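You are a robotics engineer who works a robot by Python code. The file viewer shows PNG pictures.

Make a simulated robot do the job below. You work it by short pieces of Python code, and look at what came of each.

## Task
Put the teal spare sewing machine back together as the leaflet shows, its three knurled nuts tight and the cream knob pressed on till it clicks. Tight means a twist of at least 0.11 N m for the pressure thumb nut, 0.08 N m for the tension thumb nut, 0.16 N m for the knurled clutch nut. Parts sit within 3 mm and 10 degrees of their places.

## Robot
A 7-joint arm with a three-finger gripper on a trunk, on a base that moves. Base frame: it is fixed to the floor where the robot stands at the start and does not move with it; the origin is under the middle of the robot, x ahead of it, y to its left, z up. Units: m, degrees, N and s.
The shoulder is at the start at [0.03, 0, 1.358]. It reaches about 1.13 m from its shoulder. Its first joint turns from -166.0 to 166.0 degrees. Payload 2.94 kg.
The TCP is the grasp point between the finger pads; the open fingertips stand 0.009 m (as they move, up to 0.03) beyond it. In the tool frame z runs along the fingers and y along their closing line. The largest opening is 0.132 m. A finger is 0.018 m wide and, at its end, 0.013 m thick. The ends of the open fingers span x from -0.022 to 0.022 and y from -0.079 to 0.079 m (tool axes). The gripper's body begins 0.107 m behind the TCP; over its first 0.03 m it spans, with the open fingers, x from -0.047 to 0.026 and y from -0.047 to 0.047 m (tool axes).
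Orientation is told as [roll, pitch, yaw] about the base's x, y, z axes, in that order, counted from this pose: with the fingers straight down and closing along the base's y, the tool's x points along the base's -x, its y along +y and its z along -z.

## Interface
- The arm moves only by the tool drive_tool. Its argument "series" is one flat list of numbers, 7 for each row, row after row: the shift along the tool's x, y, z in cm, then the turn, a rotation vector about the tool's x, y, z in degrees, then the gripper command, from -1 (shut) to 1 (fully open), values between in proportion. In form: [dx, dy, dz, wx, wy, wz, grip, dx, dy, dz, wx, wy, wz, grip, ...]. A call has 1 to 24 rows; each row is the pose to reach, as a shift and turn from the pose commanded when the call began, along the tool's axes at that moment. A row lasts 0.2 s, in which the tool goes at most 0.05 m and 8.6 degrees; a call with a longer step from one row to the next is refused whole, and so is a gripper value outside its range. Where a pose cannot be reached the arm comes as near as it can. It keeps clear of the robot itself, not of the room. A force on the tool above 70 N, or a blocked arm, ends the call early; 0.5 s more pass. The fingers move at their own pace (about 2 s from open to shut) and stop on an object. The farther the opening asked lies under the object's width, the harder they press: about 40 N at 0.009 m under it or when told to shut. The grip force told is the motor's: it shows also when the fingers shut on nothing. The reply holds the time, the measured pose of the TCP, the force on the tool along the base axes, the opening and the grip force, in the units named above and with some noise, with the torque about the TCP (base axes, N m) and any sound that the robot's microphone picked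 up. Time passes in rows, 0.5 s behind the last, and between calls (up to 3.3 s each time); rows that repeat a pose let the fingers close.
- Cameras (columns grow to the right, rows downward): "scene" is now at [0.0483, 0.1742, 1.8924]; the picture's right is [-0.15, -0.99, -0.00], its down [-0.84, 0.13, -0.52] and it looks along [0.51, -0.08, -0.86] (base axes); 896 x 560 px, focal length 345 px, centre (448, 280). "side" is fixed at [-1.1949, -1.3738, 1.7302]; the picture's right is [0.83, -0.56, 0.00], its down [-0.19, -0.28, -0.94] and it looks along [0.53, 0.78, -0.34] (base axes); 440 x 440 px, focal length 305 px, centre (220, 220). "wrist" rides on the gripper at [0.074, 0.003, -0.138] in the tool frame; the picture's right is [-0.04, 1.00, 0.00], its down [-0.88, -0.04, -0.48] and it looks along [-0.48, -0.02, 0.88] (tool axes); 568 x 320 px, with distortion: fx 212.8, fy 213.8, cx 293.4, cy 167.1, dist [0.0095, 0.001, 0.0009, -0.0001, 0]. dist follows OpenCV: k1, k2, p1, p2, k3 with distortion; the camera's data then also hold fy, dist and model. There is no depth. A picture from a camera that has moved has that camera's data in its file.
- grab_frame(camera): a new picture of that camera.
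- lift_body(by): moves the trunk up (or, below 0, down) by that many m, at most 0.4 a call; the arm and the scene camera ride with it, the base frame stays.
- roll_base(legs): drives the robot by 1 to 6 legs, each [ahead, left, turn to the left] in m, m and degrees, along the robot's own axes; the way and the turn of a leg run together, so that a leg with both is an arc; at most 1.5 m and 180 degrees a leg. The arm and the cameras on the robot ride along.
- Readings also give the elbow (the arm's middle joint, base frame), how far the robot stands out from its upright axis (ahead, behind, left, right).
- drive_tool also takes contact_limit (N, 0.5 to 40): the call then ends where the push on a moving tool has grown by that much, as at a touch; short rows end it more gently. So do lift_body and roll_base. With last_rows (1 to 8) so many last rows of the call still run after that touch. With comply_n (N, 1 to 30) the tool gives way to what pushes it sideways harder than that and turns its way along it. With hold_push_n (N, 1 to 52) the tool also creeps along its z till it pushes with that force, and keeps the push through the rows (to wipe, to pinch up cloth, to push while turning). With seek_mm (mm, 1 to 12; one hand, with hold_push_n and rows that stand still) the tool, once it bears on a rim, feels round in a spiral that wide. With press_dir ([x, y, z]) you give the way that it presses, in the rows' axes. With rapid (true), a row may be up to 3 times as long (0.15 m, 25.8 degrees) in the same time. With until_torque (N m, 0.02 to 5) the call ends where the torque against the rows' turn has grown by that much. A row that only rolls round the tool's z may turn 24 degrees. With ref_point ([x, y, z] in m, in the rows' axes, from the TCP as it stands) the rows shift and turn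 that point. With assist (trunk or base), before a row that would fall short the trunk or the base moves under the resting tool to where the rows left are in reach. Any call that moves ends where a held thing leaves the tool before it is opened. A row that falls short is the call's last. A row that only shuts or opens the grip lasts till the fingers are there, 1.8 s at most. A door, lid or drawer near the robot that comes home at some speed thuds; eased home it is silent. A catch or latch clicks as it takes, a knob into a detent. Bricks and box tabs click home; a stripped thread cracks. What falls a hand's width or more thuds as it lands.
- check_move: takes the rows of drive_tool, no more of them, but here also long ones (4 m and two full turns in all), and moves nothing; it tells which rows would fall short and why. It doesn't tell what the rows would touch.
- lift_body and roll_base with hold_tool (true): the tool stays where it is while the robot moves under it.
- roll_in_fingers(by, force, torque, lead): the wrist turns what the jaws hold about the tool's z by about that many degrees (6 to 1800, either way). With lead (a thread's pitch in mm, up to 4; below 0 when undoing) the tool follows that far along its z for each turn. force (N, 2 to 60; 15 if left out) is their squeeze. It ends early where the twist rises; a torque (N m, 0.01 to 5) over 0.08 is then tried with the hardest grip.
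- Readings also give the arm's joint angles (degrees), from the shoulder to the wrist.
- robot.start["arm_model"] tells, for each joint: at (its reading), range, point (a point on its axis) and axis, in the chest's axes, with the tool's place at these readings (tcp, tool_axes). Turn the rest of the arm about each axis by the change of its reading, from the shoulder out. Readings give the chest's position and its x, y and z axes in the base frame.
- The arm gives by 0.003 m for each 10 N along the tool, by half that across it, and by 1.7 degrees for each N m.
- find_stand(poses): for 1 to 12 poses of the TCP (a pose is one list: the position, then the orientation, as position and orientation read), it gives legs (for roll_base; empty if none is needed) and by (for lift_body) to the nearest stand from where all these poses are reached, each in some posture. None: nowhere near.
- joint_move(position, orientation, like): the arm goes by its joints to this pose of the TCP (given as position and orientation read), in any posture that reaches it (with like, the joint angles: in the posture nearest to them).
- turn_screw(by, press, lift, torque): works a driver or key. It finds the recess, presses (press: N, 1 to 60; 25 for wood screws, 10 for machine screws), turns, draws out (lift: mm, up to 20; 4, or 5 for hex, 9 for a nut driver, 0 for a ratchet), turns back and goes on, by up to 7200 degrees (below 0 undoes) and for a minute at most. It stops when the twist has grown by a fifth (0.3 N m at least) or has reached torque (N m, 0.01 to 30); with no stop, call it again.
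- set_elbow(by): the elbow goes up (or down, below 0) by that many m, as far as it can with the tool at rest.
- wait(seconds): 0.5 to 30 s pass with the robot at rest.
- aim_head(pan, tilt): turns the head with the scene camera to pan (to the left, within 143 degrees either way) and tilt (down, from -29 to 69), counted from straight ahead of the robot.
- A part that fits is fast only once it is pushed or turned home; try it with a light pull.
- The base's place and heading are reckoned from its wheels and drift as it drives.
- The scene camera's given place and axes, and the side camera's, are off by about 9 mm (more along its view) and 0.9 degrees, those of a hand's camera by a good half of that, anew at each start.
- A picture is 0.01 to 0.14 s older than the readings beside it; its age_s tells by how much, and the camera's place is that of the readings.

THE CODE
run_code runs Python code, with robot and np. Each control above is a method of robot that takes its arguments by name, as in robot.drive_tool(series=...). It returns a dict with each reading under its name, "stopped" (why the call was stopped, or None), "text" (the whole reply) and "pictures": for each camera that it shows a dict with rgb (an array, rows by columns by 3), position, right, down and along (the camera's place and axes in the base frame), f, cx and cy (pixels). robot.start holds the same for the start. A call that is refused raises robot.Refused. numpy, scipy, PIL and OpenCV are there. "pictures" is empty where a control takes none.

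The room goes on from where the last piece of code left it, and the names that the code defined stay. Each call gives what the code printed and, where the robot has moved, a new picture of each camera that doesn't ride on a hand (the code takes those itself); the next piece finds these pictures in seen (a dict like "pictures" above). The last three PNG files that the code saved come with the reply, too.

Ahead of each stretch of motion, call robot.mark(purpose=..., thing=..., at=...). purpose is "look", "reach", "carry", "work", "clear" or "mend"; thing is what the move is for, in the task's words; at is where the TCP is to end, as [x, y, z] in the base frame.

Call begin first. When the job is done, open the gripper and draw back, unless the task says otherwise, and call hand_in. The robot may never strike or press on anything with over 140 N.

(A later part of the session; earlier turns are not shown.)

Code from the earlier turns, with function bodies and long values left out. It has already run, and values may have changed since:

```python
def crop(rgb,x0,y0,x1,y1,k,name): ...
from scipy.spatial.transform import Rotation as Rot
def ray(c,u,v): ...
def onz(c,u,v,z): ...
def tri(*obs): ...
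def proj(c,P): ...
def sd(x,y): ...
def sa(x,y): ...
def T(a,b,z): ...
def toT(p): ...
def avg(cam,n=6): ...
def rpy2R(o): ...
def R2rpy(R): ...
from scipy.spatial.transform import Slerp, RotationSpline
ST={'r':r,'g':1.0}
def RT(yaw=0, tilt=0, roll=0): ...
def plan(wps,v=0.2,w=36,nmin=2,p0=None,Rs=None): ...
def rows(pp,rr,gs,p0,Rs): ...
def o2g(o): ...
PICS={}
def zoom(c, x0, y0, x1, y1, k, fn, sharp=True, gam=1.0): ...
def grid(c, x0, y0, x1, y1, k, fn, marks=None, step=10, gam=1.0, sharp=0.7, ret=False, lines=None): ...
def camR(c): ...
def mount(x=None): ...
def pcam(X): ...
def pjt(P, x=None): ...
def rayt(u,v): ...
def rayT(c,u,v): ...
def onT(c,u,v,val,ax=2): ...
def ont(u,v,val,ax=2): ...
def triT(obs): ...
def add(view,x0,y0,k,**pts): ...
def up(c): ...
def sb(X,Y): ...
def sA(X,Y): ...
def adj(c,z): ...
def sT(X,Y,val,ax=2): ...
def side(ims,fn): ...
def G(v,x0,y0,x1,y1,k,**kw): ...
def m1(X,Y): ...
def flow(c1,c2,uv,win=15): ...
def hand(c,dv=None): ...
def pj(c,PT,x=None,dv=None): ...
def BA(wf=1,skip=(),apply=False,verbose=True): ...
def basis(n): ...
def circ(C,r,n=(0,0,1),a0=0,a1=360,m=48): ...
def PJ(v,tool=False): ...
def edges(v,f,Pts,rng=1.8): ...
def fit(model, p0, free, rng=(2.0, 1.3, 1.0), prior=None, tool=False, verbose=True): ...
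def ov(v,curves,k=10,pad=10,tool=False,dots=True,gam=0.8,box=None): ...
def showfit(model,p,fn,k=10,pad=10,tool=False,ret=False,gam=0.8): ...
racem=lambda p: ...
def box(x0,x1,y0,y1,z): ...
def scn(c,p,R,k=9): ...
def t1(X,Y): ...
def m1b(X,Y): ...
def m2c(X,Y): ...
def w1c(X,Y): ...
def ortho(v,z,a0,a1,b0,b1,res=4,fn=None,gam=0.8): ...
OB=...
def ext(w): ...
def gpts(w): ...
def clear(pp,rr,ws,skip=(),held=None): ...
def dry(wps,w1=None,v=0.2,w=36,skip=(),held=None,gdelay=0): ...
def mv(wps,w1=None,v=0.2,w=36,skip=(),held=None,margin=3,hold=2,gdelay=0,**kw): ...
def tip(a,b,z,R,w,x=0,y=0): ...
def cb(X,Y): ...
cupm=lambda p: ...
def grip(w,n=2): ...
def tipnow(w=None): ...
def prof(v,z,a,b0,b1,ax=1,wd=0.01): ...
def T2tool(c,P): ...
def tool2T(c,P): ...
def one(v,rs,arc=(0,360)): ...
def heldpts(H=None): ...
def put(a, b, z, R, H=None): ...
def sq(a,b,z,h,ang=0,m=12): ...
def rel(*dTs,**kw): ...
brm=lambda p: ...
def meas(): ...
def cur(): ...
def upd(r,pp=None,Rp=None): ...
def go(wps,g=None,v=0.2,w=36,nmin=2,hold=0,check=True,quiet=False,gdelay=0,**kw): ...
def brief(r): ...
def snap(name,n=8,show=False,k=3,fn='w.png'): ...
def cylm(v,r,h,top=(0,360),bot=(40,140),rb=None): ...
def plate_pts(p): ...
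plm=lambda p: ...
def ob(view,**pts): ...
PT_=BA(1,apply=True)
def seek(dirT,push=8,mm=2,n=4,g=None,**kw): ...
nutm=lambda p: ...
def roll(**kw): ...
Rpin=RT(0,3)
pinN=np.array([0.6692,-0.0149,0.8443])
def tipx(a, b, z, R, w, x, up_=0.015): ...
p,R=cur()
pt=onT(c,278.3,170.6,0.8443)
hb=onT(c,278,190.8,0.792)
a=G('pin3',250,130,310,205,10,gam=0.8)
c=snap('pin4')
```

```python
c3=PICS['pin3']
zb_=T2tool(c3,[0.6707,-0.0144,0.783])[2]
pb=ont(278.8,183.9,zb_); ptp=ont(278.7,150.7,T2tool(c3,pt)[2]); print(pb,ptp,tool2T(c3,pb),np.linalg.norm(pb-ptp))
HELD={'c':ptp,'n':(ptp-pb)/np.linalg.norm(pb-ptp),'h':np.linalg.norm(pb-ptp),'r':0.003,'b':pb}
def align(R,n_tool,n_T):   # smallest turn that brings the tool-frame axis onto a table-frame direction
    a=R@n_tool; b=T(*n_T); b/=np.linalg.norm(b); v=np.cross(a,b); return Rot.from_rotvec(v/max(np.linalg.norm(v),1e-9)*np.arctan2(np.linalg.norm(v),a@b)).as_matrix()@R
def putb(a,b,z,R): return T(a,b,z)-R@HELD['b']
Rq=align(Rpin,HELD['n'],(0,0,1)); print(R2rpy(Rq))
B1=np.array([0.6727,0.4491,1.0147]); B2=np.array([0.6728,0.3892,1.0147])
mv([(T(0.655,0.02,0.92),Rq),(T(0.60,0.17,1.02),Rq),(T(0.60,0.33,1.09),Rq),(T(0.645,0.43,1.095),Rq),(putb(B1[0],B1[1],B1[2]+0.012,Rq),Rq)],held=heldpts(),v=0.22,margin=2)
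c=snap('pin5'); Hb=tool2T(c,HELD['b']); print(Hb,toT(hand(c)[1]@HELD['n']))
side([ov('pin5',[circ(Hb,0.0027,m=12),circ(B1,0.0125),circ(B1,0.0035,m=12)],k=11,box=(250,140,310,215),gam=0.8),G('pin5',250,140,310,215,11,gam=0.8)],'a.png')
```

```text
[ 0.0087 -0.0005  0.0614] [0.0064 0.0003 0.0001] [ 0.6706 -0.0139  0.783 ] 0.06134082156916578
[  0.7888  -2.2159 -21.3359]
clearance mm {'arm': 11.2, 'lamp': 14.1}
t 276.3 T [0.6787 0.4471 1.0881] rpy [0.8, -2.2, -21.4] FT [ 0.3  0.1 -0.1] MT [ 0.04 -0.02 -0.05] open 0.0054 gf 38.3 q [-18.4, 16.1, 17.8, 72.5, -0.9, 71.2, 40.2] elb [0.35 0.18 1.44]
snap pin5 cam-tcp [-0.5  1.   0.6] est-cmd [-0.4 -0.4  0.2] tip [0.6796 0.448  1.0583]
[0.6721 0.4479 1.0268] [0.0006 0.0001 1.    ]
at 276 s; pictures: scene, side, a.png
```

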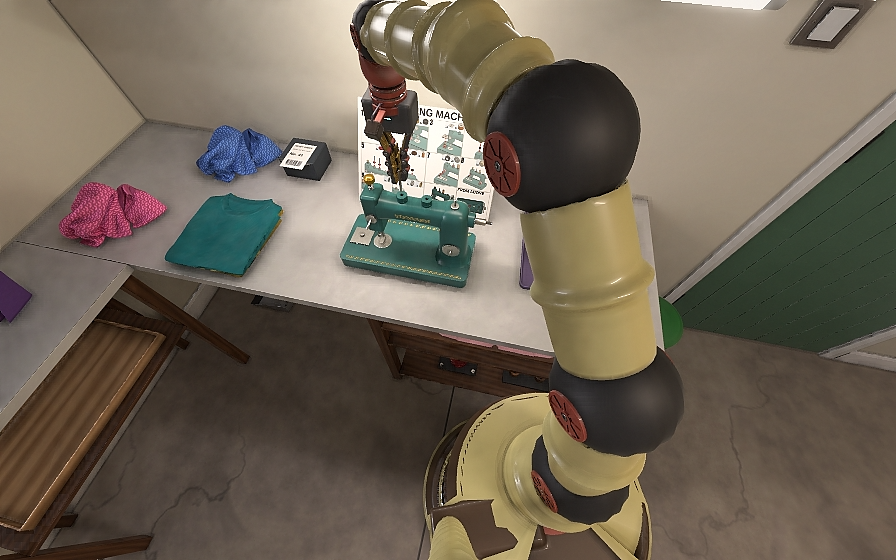

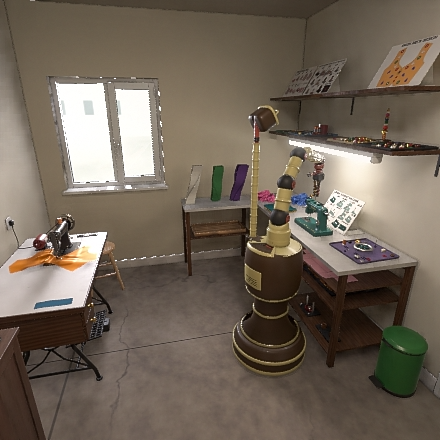

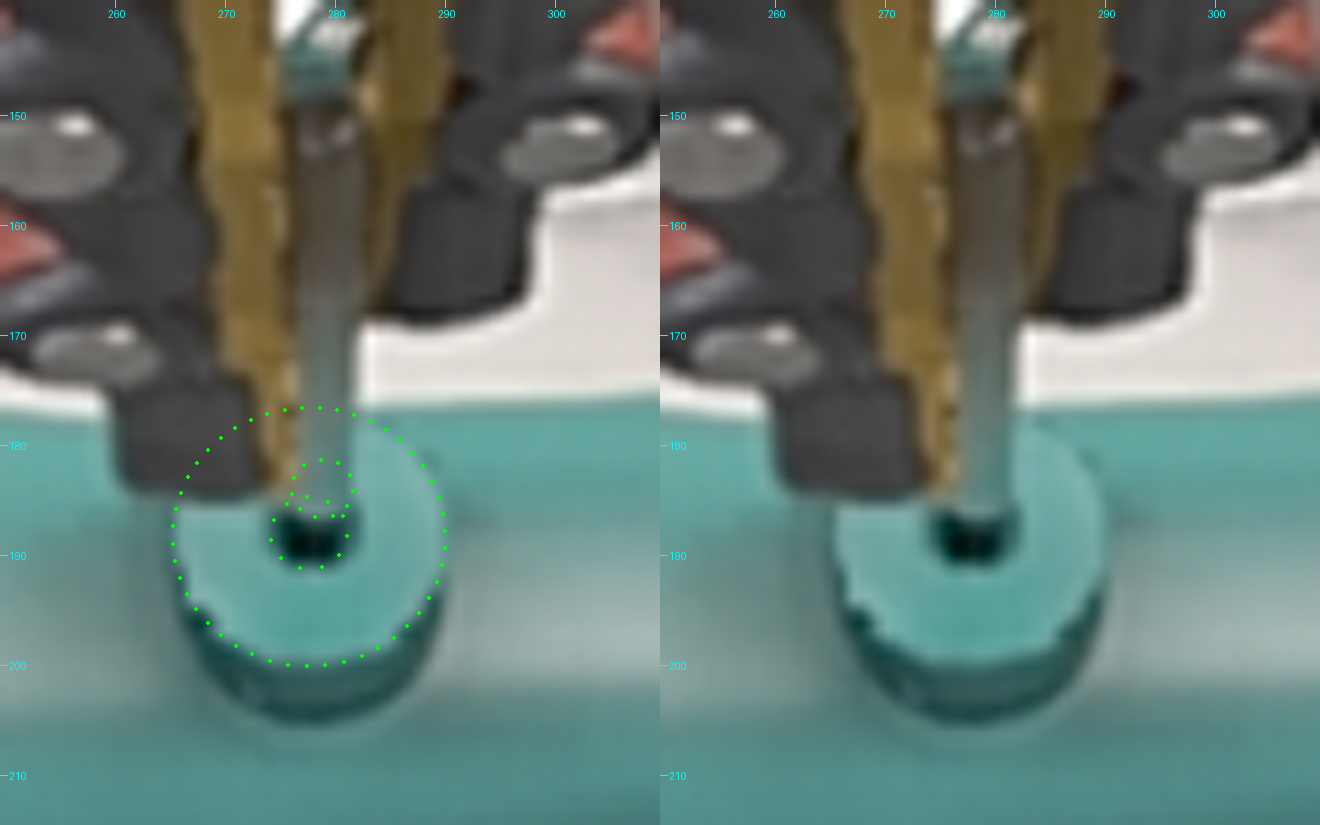

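```python
robot.mark(purpose='work',thing='spool pin',at=list(cur()[0]-[0,0,0.028]))
r=rel((0.0007,0.0009,-0.006),(0.0007,0.0009,-0.036),v=0.02,contact_limit=8)
c=snap('pin6'); Hb=tool2T(c,HELD['b']); print(Hb)
G('pin6',250,140,310,205,11,gam=0.8).save('a.png')
```

```text
t 278.7 T [0.6792 0.4485 1.0658] rpy [0.7, -2.2, -21.4] FT [-1.2 -0.4  1.5] MT [ 0.03  0.02 -0.04] open 0.0054 gf 39.1 q [-18.4, 16.6, 19.0, 73.3, -0.9, 68.7, 40.2] elb [0.35 0.18 1.43]
   >> stopped in row 10: the force on the tool changed by as much as was asked; the commanded pose now lies on the row's line, as far along as the tool got
snap pin6 cam-tcp [-0.1  1.1 -0. ] est-cmd [-0.   0.5 -0. ] tip [0.6802 0.4495 1.0357]
[0.6726 0.4494 1.0042]
at 279 s; pictures: scene, side, a.png
```

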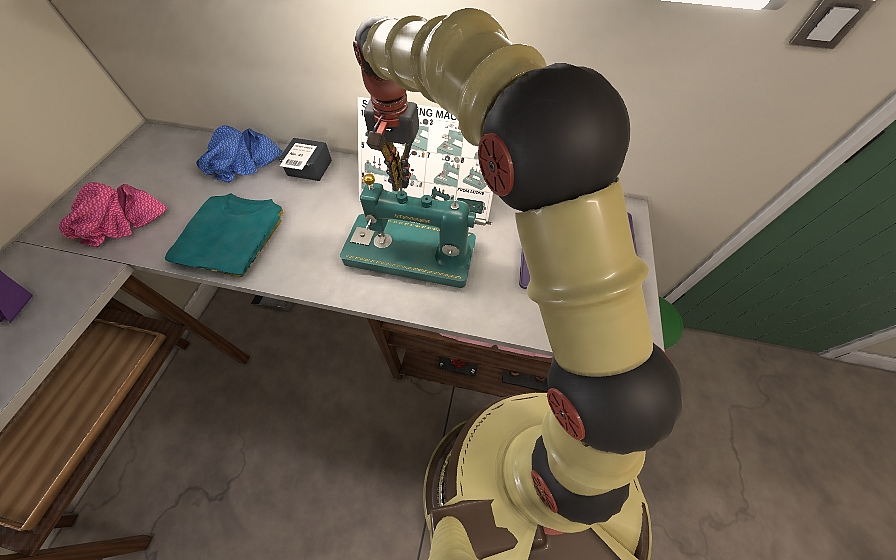

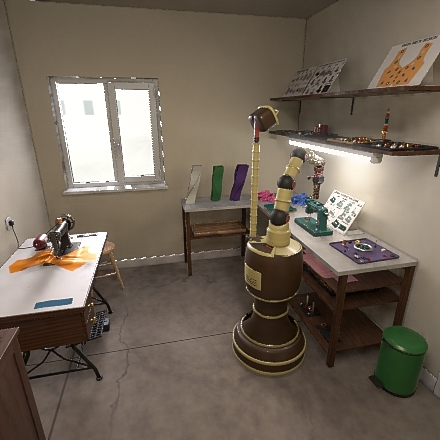

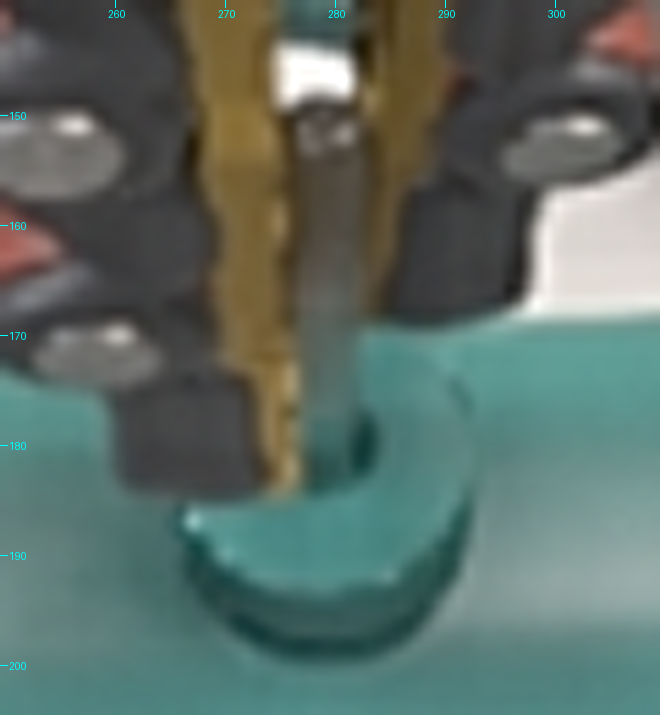

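```python
r=rel((0,0,-0.008),v=0.008,contact_limit=16)
c=snap('pin7'); Hb=tool2T(c,HELD['b']); print(Hb)
print(flow(PICS['pin6'],c,np.array([(278.7,151.),(279,192),(350,180),(215,150)])))
```

```text
t 280.2 T [0.6793 0.4486 1.0657] rpy [0.7, -2.2, -21.4] FT [-2.4 -2.7 15.8] MT [-0.13  0.21  0.01] open 0.0054 gf 38.4 q [-18.4, 17.1, 18.9, 73.0, -0.9, 68.7, 40.1] elb [0.36 0.18 1.43]
snap pin7 cam-tcp [-0.   1.1 -0.1] est-cmd [-0.   0.5 -0. ] tip [0.6803 0.4495 1.0356]
[0.6727 0.4495 1.004 ]
[[-0.0175 -0.0882]
 [ 0.0587  0.0318]
 [ 0.317  -0.0259]
 [ 0.6669 -0.7509]]
at 280 s; pictures: scene, side
```

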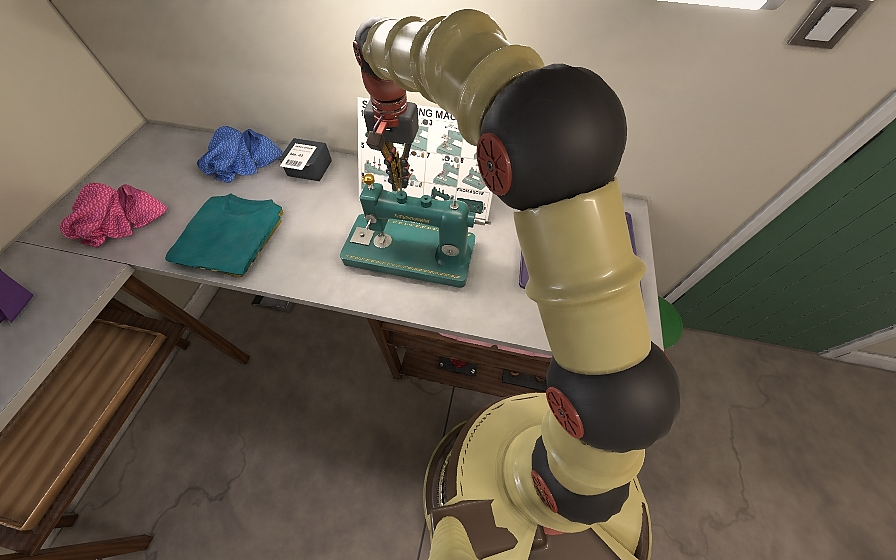

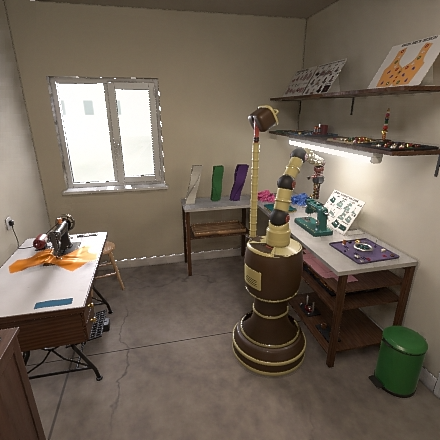

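```python
def sync():
    pm,Rm=meas(); ST['pc']=pm
def letgo(back,w,n=2):
    # take the push off (back: table-frame shift), then open
    R=cur()[1]; d=list(R.T@T(*back)*100); g0=ST['g']; g=o2g(w)
    r=robot.drive_tool(series=[float(a) for a in d+[0,0,0,g0]+(d+[0,0,0,g])*n]); ST['g']=g; upd(r,None,R); sync(); brief(r); return r
robot.mark(purpose='clear',thing='spool pin',at=list(cur()[0]+T(-0.05,0,0.02)))
letgo((0,0,0.007),0.016,1)
OB['pin1']=(0.6697,0.6757,0.446,0.452,1.0,1.066)
pinF=np.array([0.9239,-0.0005,0.8443])
robot.mark(purpose='reach',thing='spool pin',at=list(tipx(pinF[0],pinF[1],0.8145,Rpin,0.006,0.0065)))
p,R=cur()
mv([(p+T(-0.045,0,0.012),R),(T(0.60,0.36,1.075),Rpin),(T(0.62,0.17,1.01),Rpin),(T(0.78,0.04,0.93),Rpin),(tipx(pinF[0],pinF[1],0.858,Rpin,0.016,0.0065),Rpin)],v=0.22,margin=2)
c=snap('pin8')
G('pin8',245,135,315,225,10,gam=0.8,marks=pj(c,[pinF,[0.9248,-0.0005,0.792]])).save('a.png')
```

```text
t 281.3 T [0.6799 0.4497 1.0624] rpy [0.6, -2.1, -21.3] FT [-0.6 -0.1  1.1] MT [-0.   -0.04  0.03] open 0.016 gf 0.1 q [-18.4, 16.8, 19.0, 73.3, -0.9, 68.6, 40.2] elb [0.36 0.18 1.43]
clearance mm {'pin1': 3.9, 'pinF': 12.5, 'arm': 19.3, 'pillar': 20.3}
t 287.0 T [ 0.9302 -0.0019  0.8882] rpy [0.1, -3.0, -21.4] FT [-0.   0.1  0. ] MT [-0.01 -0.    0.  ] open 0.016 gf 0.1 q [24.4, 37.5, 20.7, 59.9, 0.3, 58.5, -3.1] elb [0.52 0.02 1.32]
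snap pin8 cam-tcp [0.3 1.5 0.5] est-cmd [0.5 0.1 0. ] tip [ 0.9319 -0.0011  0.8582]
at 287 s; pictures: scene, side, a.png
```

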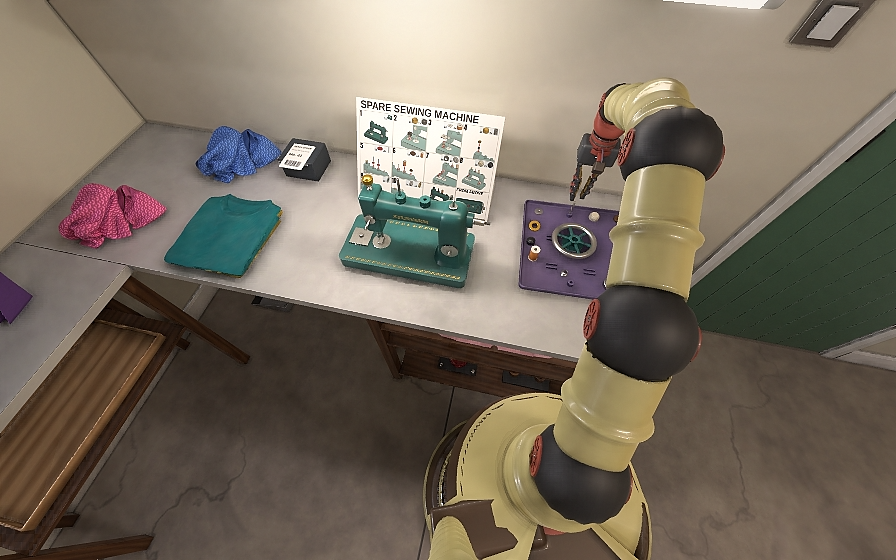

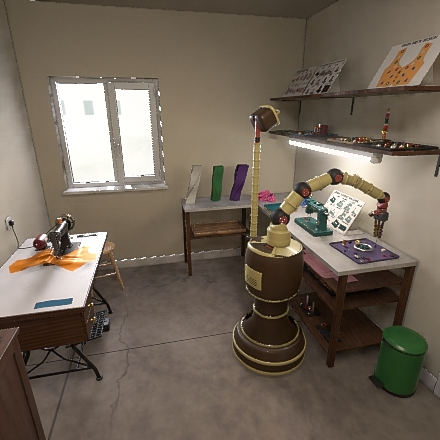

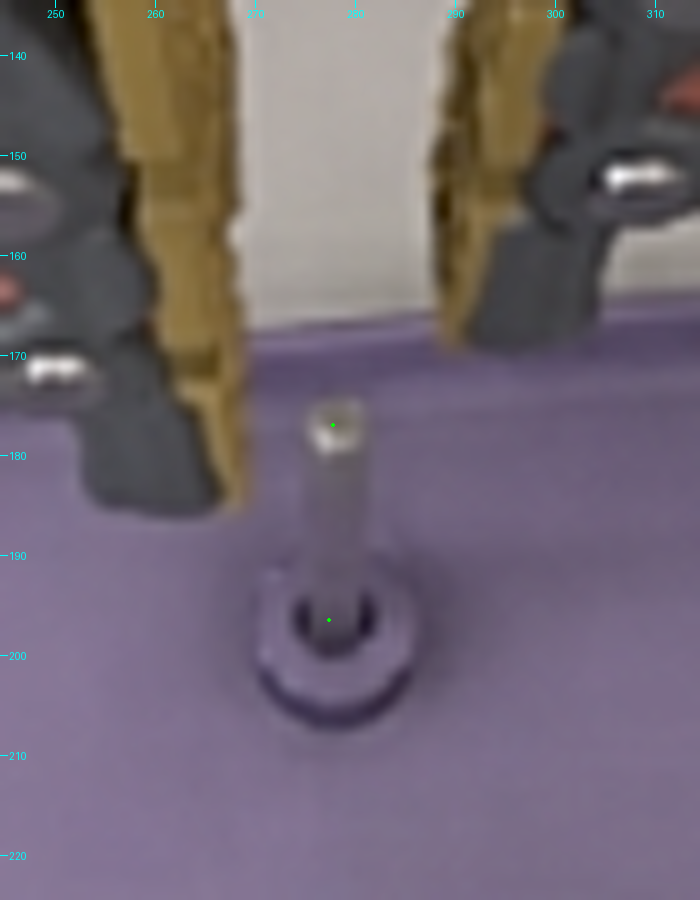

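```python
pt=onT(c,278.0,177.1,0.8443); hb=onT(c,277.9,196.2,0.792); print(pt,hb)
go([(tipx(pt[0]+0.0003,pt[1],0.8145,Rpin,0.006,0.0063),Rpin)],v=0.06,hold=1,quiet=True)
grip(0.001,3); c=snap('pin9'); a=G('pin9',250,130,310,205,10,gam=0.8)
a.save('a.png'); assert ST['r']['opening']>0.002
print(T2tool(c,pt))
```

```text
[ 0.9238 -0.0007  0.8443] [ 0.9251 -0.001   0.792 ]
t 289.8 T [0.9293 0.0006 0.844 ] rpy [-0.1, -3.0, -21.4] FT [-0.  -0.4 -0.1] MT [-0.03  0.03 -0.01] open 0.0057 gf 38.7 q [24.3, 39.4, 22.3, 60.2, 0.3, 54.8, -3.0] elb [0.54 0.02 1.3 ]
snap pin9 cam-tcp [-0.   0.   1.4] est-cmd [-0.1  0.7  0.2] tip [0.9307 0.0006 0.8147]
[ 0.0054 -0.0013  0.0001]
at 290 s; pictures: scene, side, a.png
```

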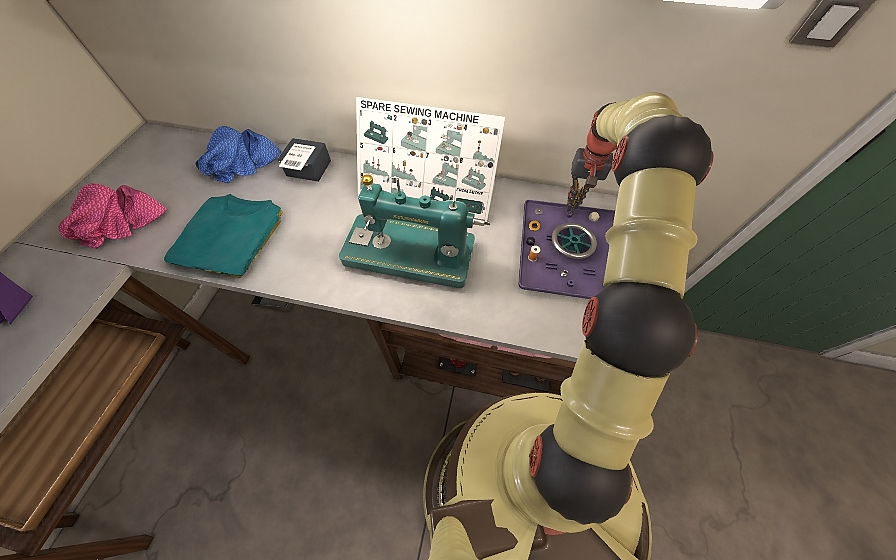

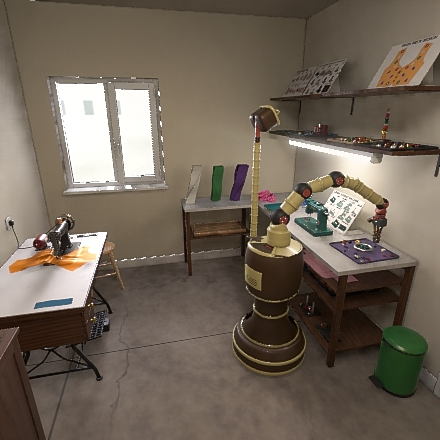

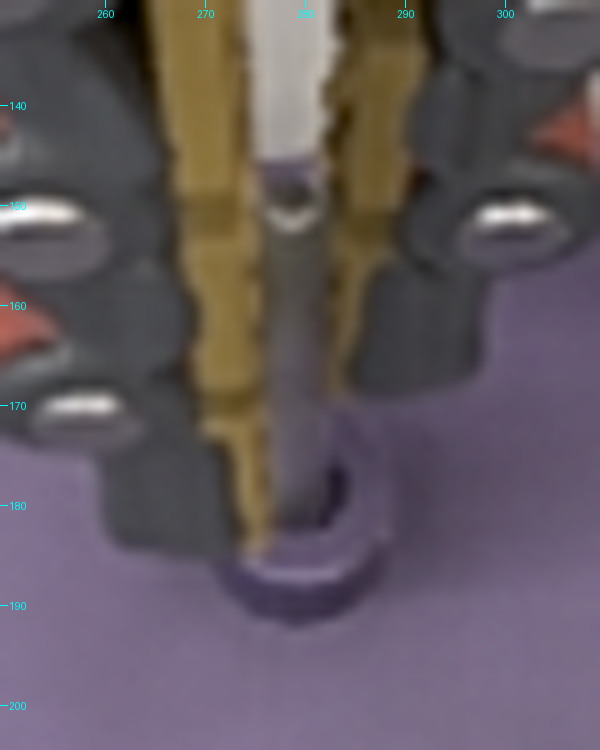

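```python
OB.pop('pinF')
zb_=T2tool(c,[0.925,-0.001,0.783])[2]; zt_=T2tool(c,pt)[2]
pb=ont(278.8,182.9,zb_); ptp=ont(278.7,149.9,zt_)
HELD={'c':ptp,'n':(ptp-pb)/np.linalg.norm(pb-ptp),'h':np.linalg.norm(pb-ptp),'r':0.003,'b':pb}
Rq=align(Rpin,HELD['n'],(0,0,1)); print(R2rpy(Rq))
robot.mark(purpose='carry',thing='spool pin',at=list(putb(B2[0],B2[1],1.004,Rq)))
p,R=cur()
mv([(p+T(0,0,0.02),R),(p+T(-0.01,0,0.05),R),(T(0.78,0.04,0.94),Rq),(T(0.62,0.16,1.02),Rq),(T(0.605,0.30,1.09),Rq),(T(0.645,0.375,1.098),Rq),(putb(B2[0],B2[1],B2[2]+0.012,Rq),Rq)],held=heldpts(),v=0.2,margin=2,skip=('holdF','table'))
c=snap('pin10'); Hb=tool2T(c,HELD['b']); print(Hb,toT(hand(c)[1]@HELD['n']))
side([ov('pin10',[circ(Hb,0.0027,m=12),circ(B2,0.0125),circ(B2,0.0035,m=12)],k=11,box=(250,140,310,215),gam=0.8),G('pin10',250,140,310,215,11,gam=0.8)],'a.png')
```

```text
[  0.8058  -1.8942 -21.3344]
clearance mm {'arm': 11.2, 'lamp': 13.1}
t 294.7 T [0.6793 0.3875 1.0879] rpy [0.8, -2.1, -21.5] FT [ 0.1 -0.  -0.1] MT [ 0.02 -0.   -0.01] open 0.0057 gf 38.6 q [-13.9, 10.6, 19.7, 78.3, -0.6, 69.0, 35.6] elb [0.33 0.15 1.45]
snap pin10 cam-tcp [-1.3  0.7 -0.8] est-cmd [-0.2 -0.3 -0.6] tip [0.6797 0.3882 1.0575]
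[0.6731 0.388  1.0259] [-0.0018  0.0027  1.    ]
at 295 s; pictures: scene, side, a.png
```

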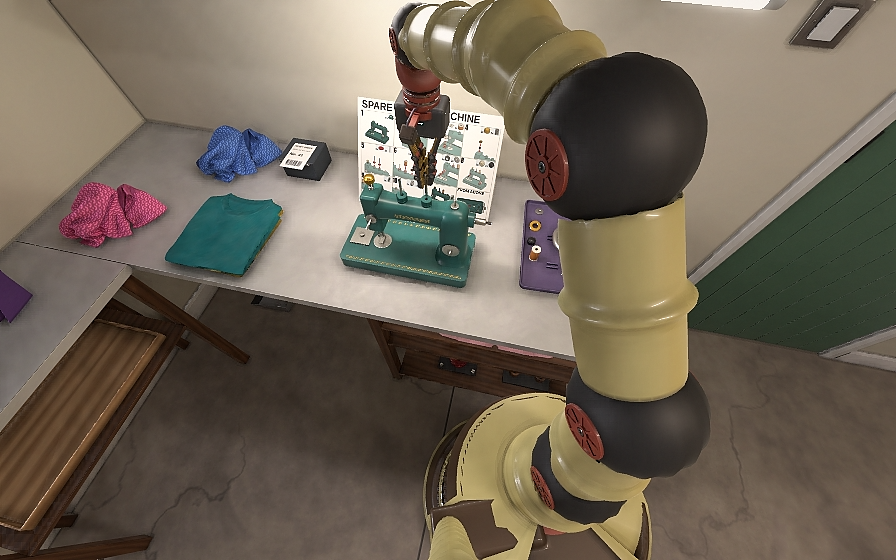

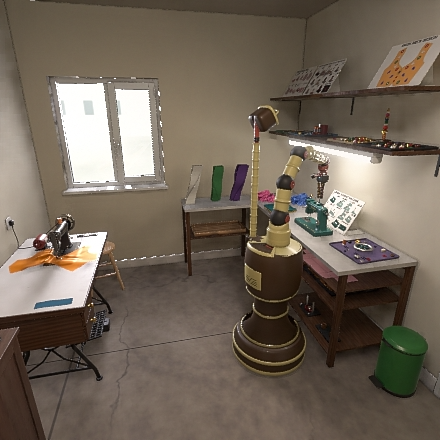

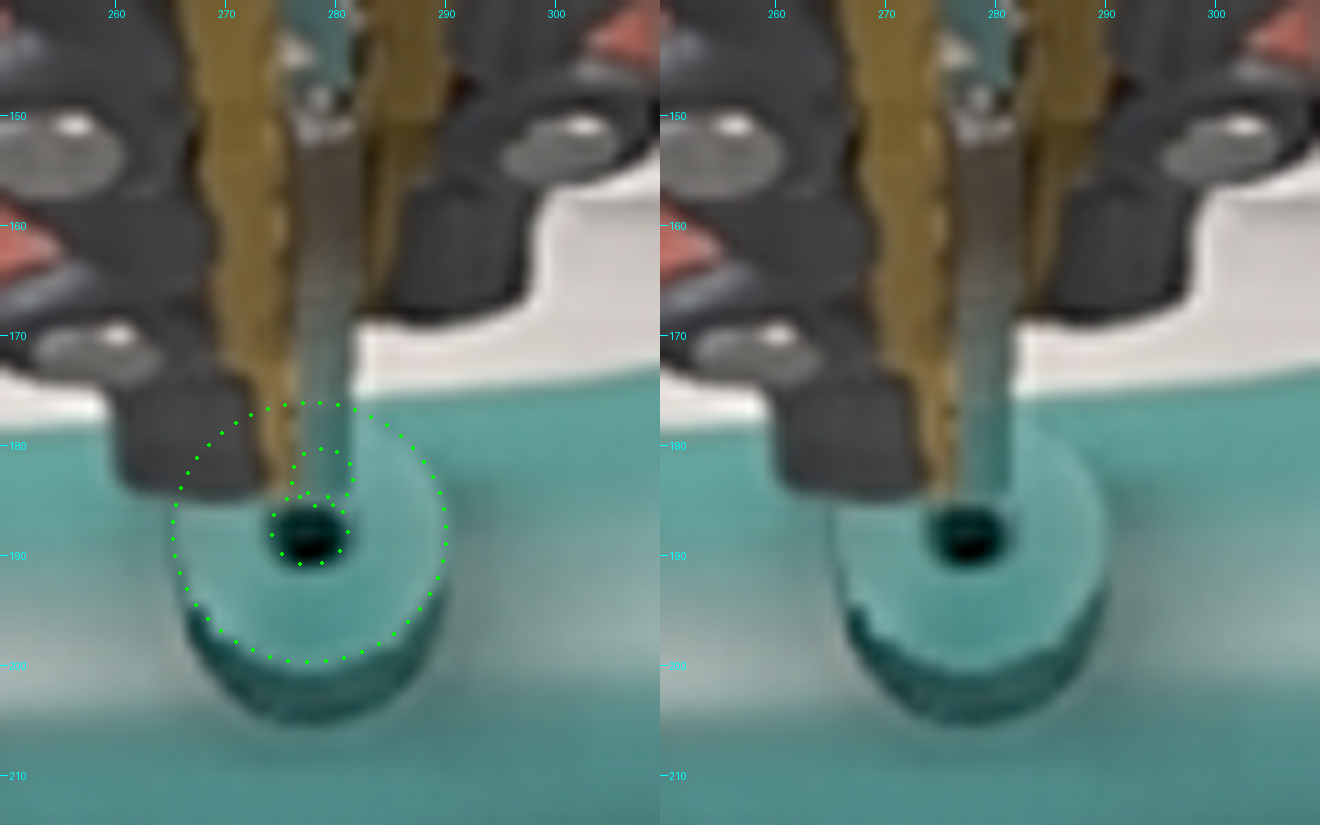

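```python
robot.mark(purpose='work',thing='spool pin',at=list(cur()[0]-[0,0,0.022]))
r=rel((-0.0007,0.0011,-0.006),(-0.0007,0.0011,-0.031),v=0.02,contact_limit=10)
c=snap('pin11'); Hb=tool2T(c,HELD['b']); print(Hb)
side([G('pin11',250,140,310,205,10,gam=0.8),G('leafR',0,0,1,1,1)],'a.png')
# the felts
def feltm(v,top=(0,360)):
    def m(p):
        n=np.array([p['na'],p['nb'],1.]); n/=np.linalg.norm(n); return [(u,circ([p['a'],p['b'],p['z']],p['ro'],n,*arc)) for u,arc in v]
    return m
side([G('n1',435,268,490,320,9),G('bob1',258,88,293,115,14),G('br2',95,105,130,132,14)],'b.png')
side([G('sp1',480,108,518,136,13),G('tray1',372,184,406,216,13),G('bob1',355,55,385,76,16),G('w1',228,66,254,88,16)],'c.png')
```

```text
t 297.1 T [0.6785 0.3881 1.0661] rpy [0.8, -2.4, -21.5] FT [ 1.2 -0.2  1.8] MT [-0.08 -0.07  0.01] open 0.0057 gf 38.6 q [-14.1, 10.6, 21.0, 79.6, -0.8, 66.1, 35.9] elb [0.34 0.15 1.45]
   >> stopped in row 9: the force on the tool changed by as much as was asked; the commanded pose now lies on the row's line, as far along as the tool got
snap pin11 cam-tcp [-0.6  1.7  0.2] est-cmd [-0.3  0.8  0.1] tip [0.6794 0.3893 1.0361]
[0.673  0.3892 1.0045]
at 297 s; pictures: scene, side, a.png, b.png, c.png
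```

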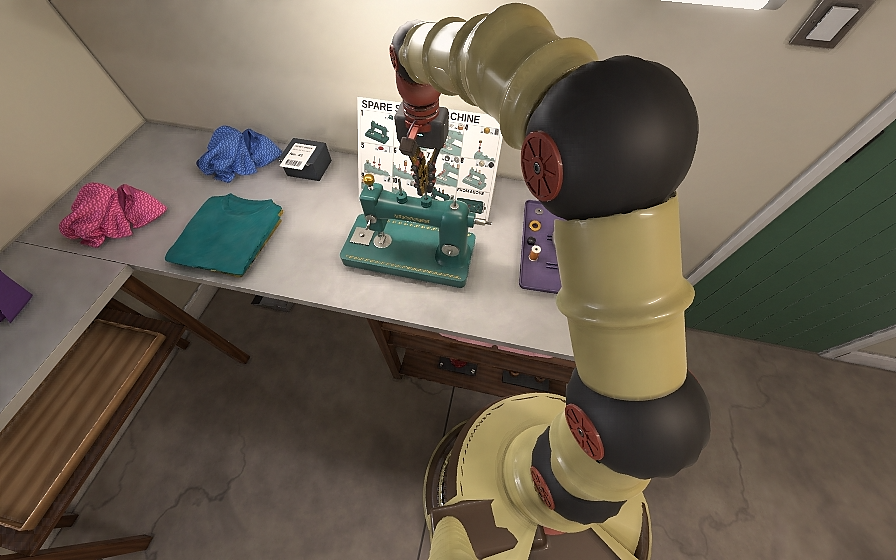

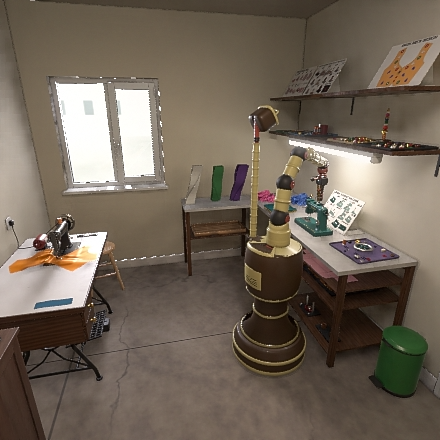

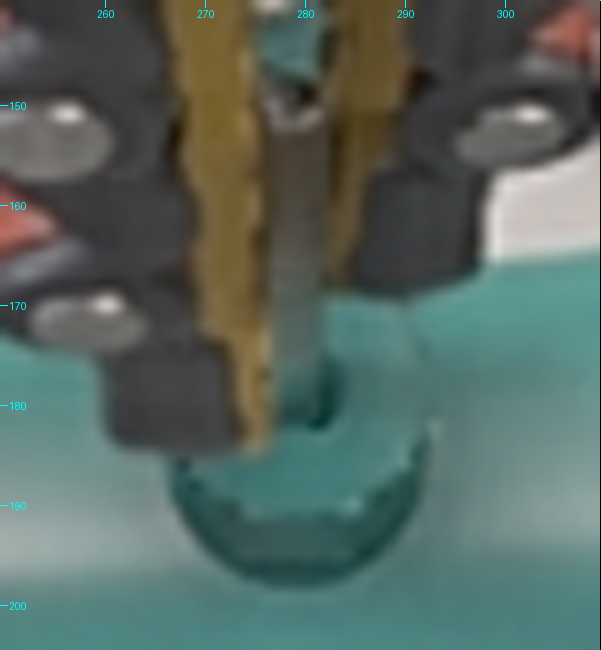

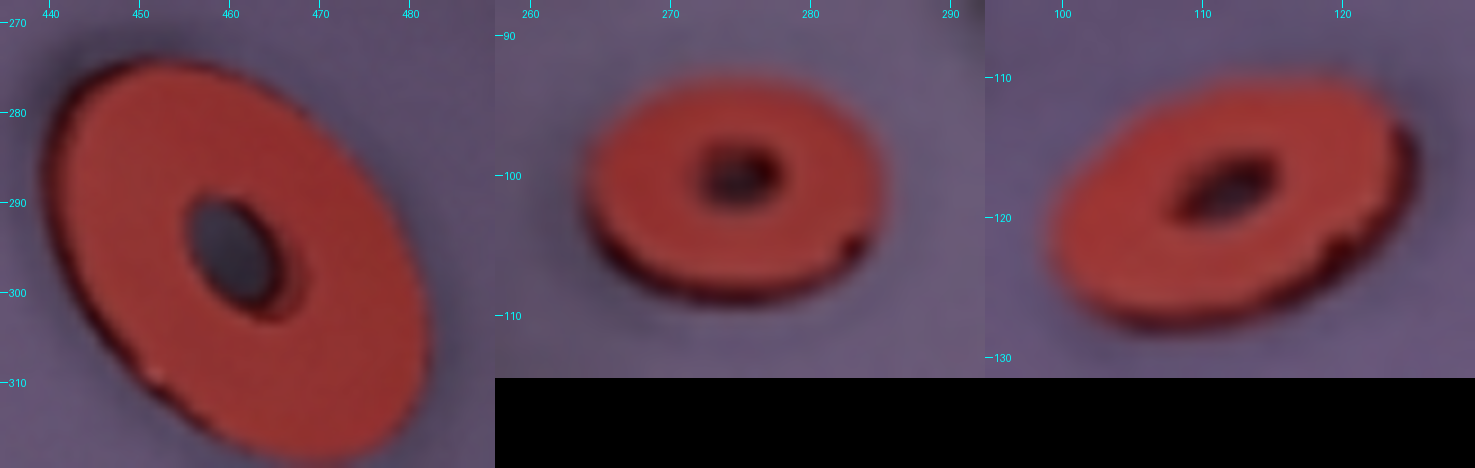

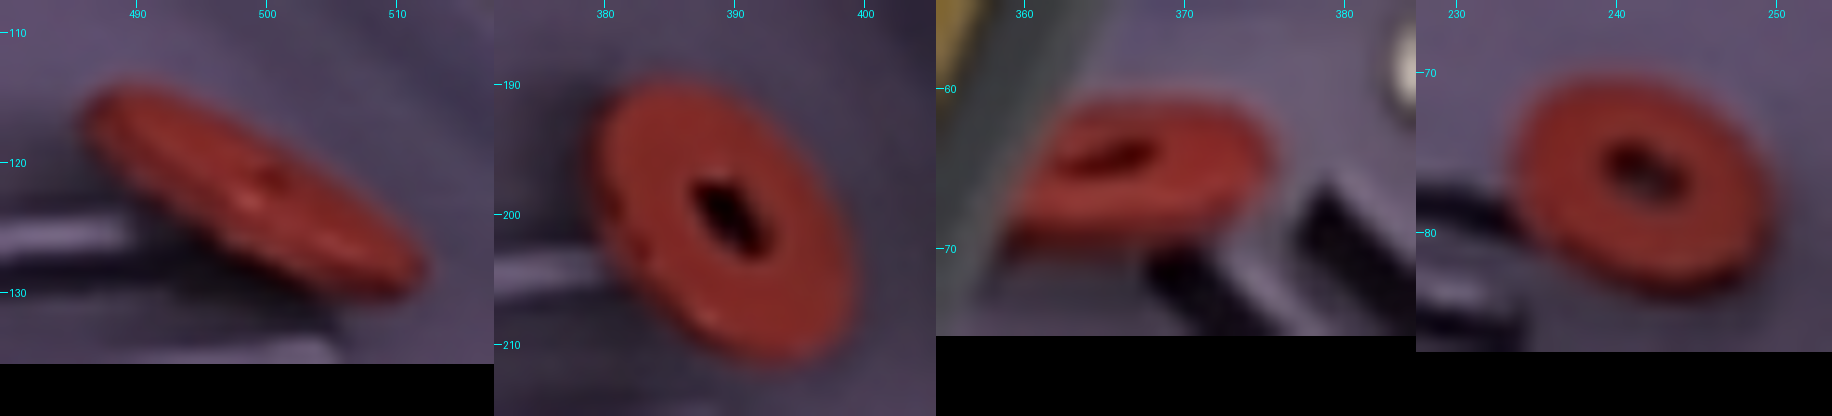

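```python
def camT(v): p,R=hand(PICS[v]); return toT(p+R@mount()[0])
def sil(v,C,n,r,h,rb=None,far=80,near=80,m=24):
    n=np.asarray(n,float); n=n/np.linalg.norm(n); d=camT(v)-C; a=d-n*(d@n); a/=np.linalg.norm(a); b=np.cross(n,a); out=[]
    if far: t=np.radians(np.linspace(-far,far,m))[:,None]; out.append((v,C+r*(-a*np.cos(t)+b*np.sin(t))))
    if near: t=np.radians(np.linspace(-near,near,m))[:,None]; out.append((v,C-n*h+(rb or r)*(a*np.cos(t)+b*np.sin(t))))
    return out
def discm(views,**kw):
    def m(p):
        out=[]
        for v in views: out+=sil(v,np.array([p['a'],p['b'],p['z']]),[p['na'],p['nb'],1],p['ro'],p['h'],p.get('rb'),**kw)
        return out
    return m
def redify(v):
    c=PICS[v]; im=up(c).astype(np.float32)+8; q_=(im[...,0]-im[...,2])/(im[...,0]+im[...,2]); c['flt']=np.repeat(q_[...,None],3,2)*0.5
for v in ('n1','bob1','br2','tray1','sp1','w1'): redify(v)
mF=discm(['n1','bob1','br2','tray1'])
fF=fit(mF,dict(a=0.8856,b=-0.1411,z=0.7858,na=0,nb=0,ro=0.014,h=0.003),['a','b','z','ro','h'])
mN=discm(['sp1','tray1','w1'])
fN=fit(mN,dict(fF,a=0.7405,b=-0.1672,z=0.790,na=0,nb=-0.35),['a','b','z','na','nb'],prior={'na':1,'nb':1},rng=(2.5,2,1.3,1))
side(showfit(mF,fF,None,ret=True,k=7,pad=5)+showfit(mN,fN,None,ret=True,k=7,pad=5),'a.png')
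for v in ('n1','bob1','br2','tray1','sp1','w1'): PICS[v].pop('flt')
print(PT_['rB1'],PT_['rB3'],PT_['rB4'])
```

```text
{'a': 0.8858, 'b': -0.1415, 'z': 0.7848, 'na': 0.0, 'nb': 0.0, 'ro': 0.0137, 'h': 0.0021} rms px 0.22
{'a': 0.7404, 'b': -0.1673, 'z': 0.7894, 'na': 0.0891, 'nb': -0.2613, 'ro': 0.0137, 'h': 0.0021} rms px 0.3
[ 0.7349 -0.1209  0.7846] [ 0.7187 -0.122   0.7854] [ 0.7206 -0.162   0.7865]
at 297 s; pictures: a.png
```

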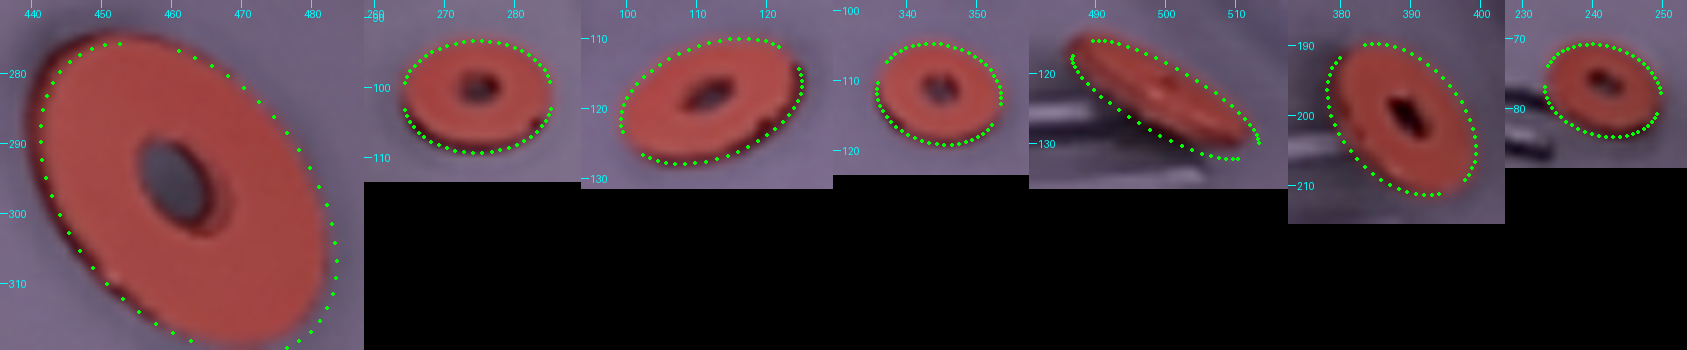

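```python
robot.mark(purpose='clear',thing='spool pin',at=list(cur()[0]+T(-0.05,0,0.02)))
letgo((0,0,0.0008),0.016,1)
OB['pin2']=(0.6698,0.6758,0.3862,0.3922,1.0,1.066)
Rf=RT(-71,0)
robot.mark(purpose='reach',thing='red felt pad',at=list(tip(fN['a'],fN['b'],0.785,Rf,0.028)))
p,R=cur()
mv([(p+T(-0.045,0,0.012),R),(T(0.60,0.29,1.06),RT(-10,2)),(T(0.61,0.08,0.98),RT(-35,1)),(T(0.70,-0.13,0.90),RT(-65,0)),(tip(fN['a'],fN['b'],0.815,Rf,0.037),Rf)],w1=0.037,v=0.22,margin=2,gdelay=2)
c=snap('fe1'); redify('fe1')
m=discm(['fe1']); f=fit(m,dict(fN,h=0.003),['a','b'],rng=(2.5,1.5,1))
redify('sp1');redify('w1');redify('tray1'); f2=fit(discm(['fe1','sp1','w1','tray1']),f,['a','b','z','na','nb'],prior={'na':1,'nb':1},rng=(2,1.3,1))
ov('fe1',[P for _,P in m(f)],k=9,box=(230,135,330,215)).save('a.png')
```

```text
t 298.1 T [0.6774 0.389  1.0667] rpy [0.8, -2.2, -21.4] FT [ 0.1  0.3 -0.4] MT [ 0.02  0.01 -0.01] open 0.0159 gf 0.1 q [-14.0, 10.6, 21.0, 79.6, -0.5, 66.4, 35.7] elb [0.34 0.15 1.45]
clearance mm {'pin2': 4.7, 'pillar': 12.8, 'arm': 23.2}
t 303.3 T [ 0.7399 -0.1659  0.8426] rpy [0.0, 0.1, -92.4] FT [ 0.1 -0.3 -0.2] MT [ 0.01 -0.02 -0.02] open 0.0371 gf 0.0 q [41.5, 18.9, 32.5, 83.9, 0.2, 44.4, 50.8] elb [ 0.44 -0.06  1.38]
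snap fe1 cam-tcp [-0.3 -1.8  0.5] est-cmd [-0.4 -0.2 -0.8] tip [ 0.7397 -0.1667  0.8132]
{'a': 0.7405, 'b': -0.1667, 'z': 0.7894, 'na': 0.0891, 'nb': -0.2613, 'ro': 0.0137, 'h': 0.003} rms px 0.45
{'a': 0.7406, 'b': -0.1671, 'z': 0.7899, 'na': 0.1209, 'nb': -0.298, 'ro': 0.0137, 'h': 0.003} rms px 0.35
at 303 s; pictures: scene, side, a.png
```

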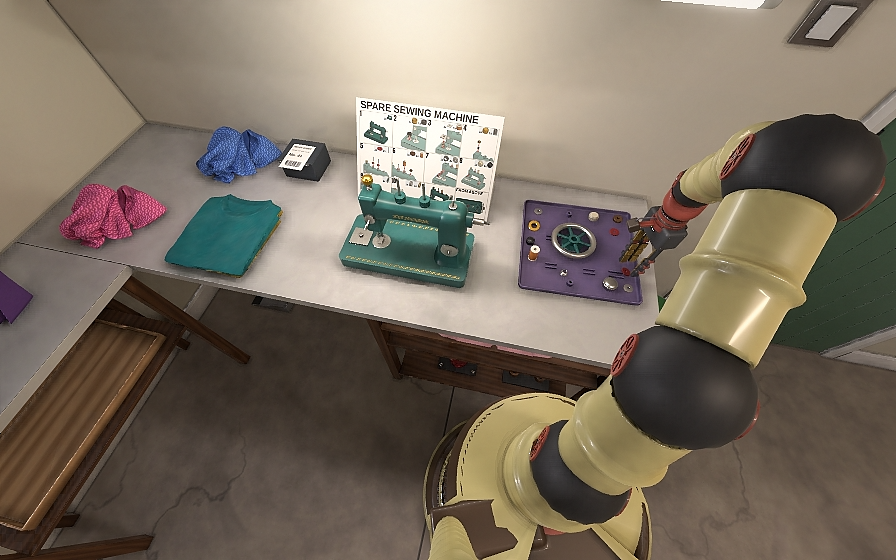

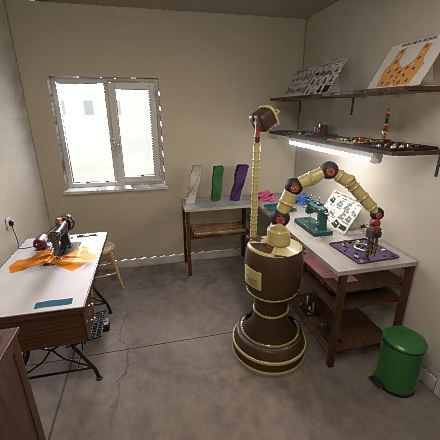

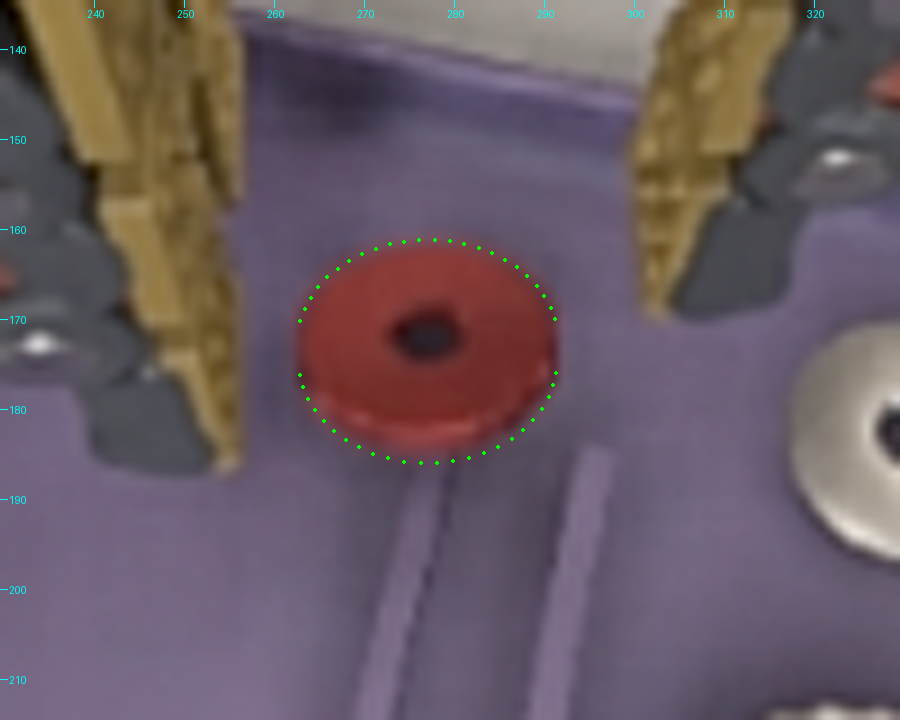

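```python
r=go([(tip(0.7403,-0.1665,0.7855,Rf,0.028),Rf)],g=o2g(0.034),v=0.05,hold=1,contact_limit=3)
grip(0.0242,3); c=snap('fe2'); redify('fe2')
m=discm(['fe2'],far=60,near=60); f=fit(m,dict(f2),['a','b','nb'],prior={'nb':0.1},rng=(2,1.5,1))
side([ov('fe2',[P for _,P in m(f)],k=10,box=(245,130,315,195)),G('fe2',245,130,315,195,10,gam=0.8)],'a.png')
```

```text
t 305.0 T [ 0.7401 -0.1678  0.8166] rpy [0.1, 0.3, -92.4] FT [ 0.2  0.3 -0.4] MT [-0.    0.01  0.  ] open 0.0343 gf 0.0 q [41.5, 20.7, 33.6, 83.5, 0.6, 42.1, 50.4] elb [ 0.45 -0.06  1.36]
t 306.6 T [ 0.741  -0.166   0.8165] rpy [0.1, 0.4, -92.5] FT [-0.1  0.  -0.1] MT [-0.02 -0.02  0.  ] open 0.0272 gf 8.7 q [41.5, 20.9, 33.5, 83.3, 0.6, 42.2, 50.5] elb [ 0.45 -0.06  1.36]
snap fe2 cam-tcp [-0.3 -1.3 -0.2] est-cmd [0.6 0.6 0.3] tip [ 0.7408 -0.1664  0.7864]
{'a': 0.7416, 'b': -0.1677, 'z': 0.7899, 'na': 0.1209, 'nb': -0.3434, 'ro': 0.0137, 'h': 0.003} rms px 0.24
at 307 s; pictures: scene, side, a.png
```

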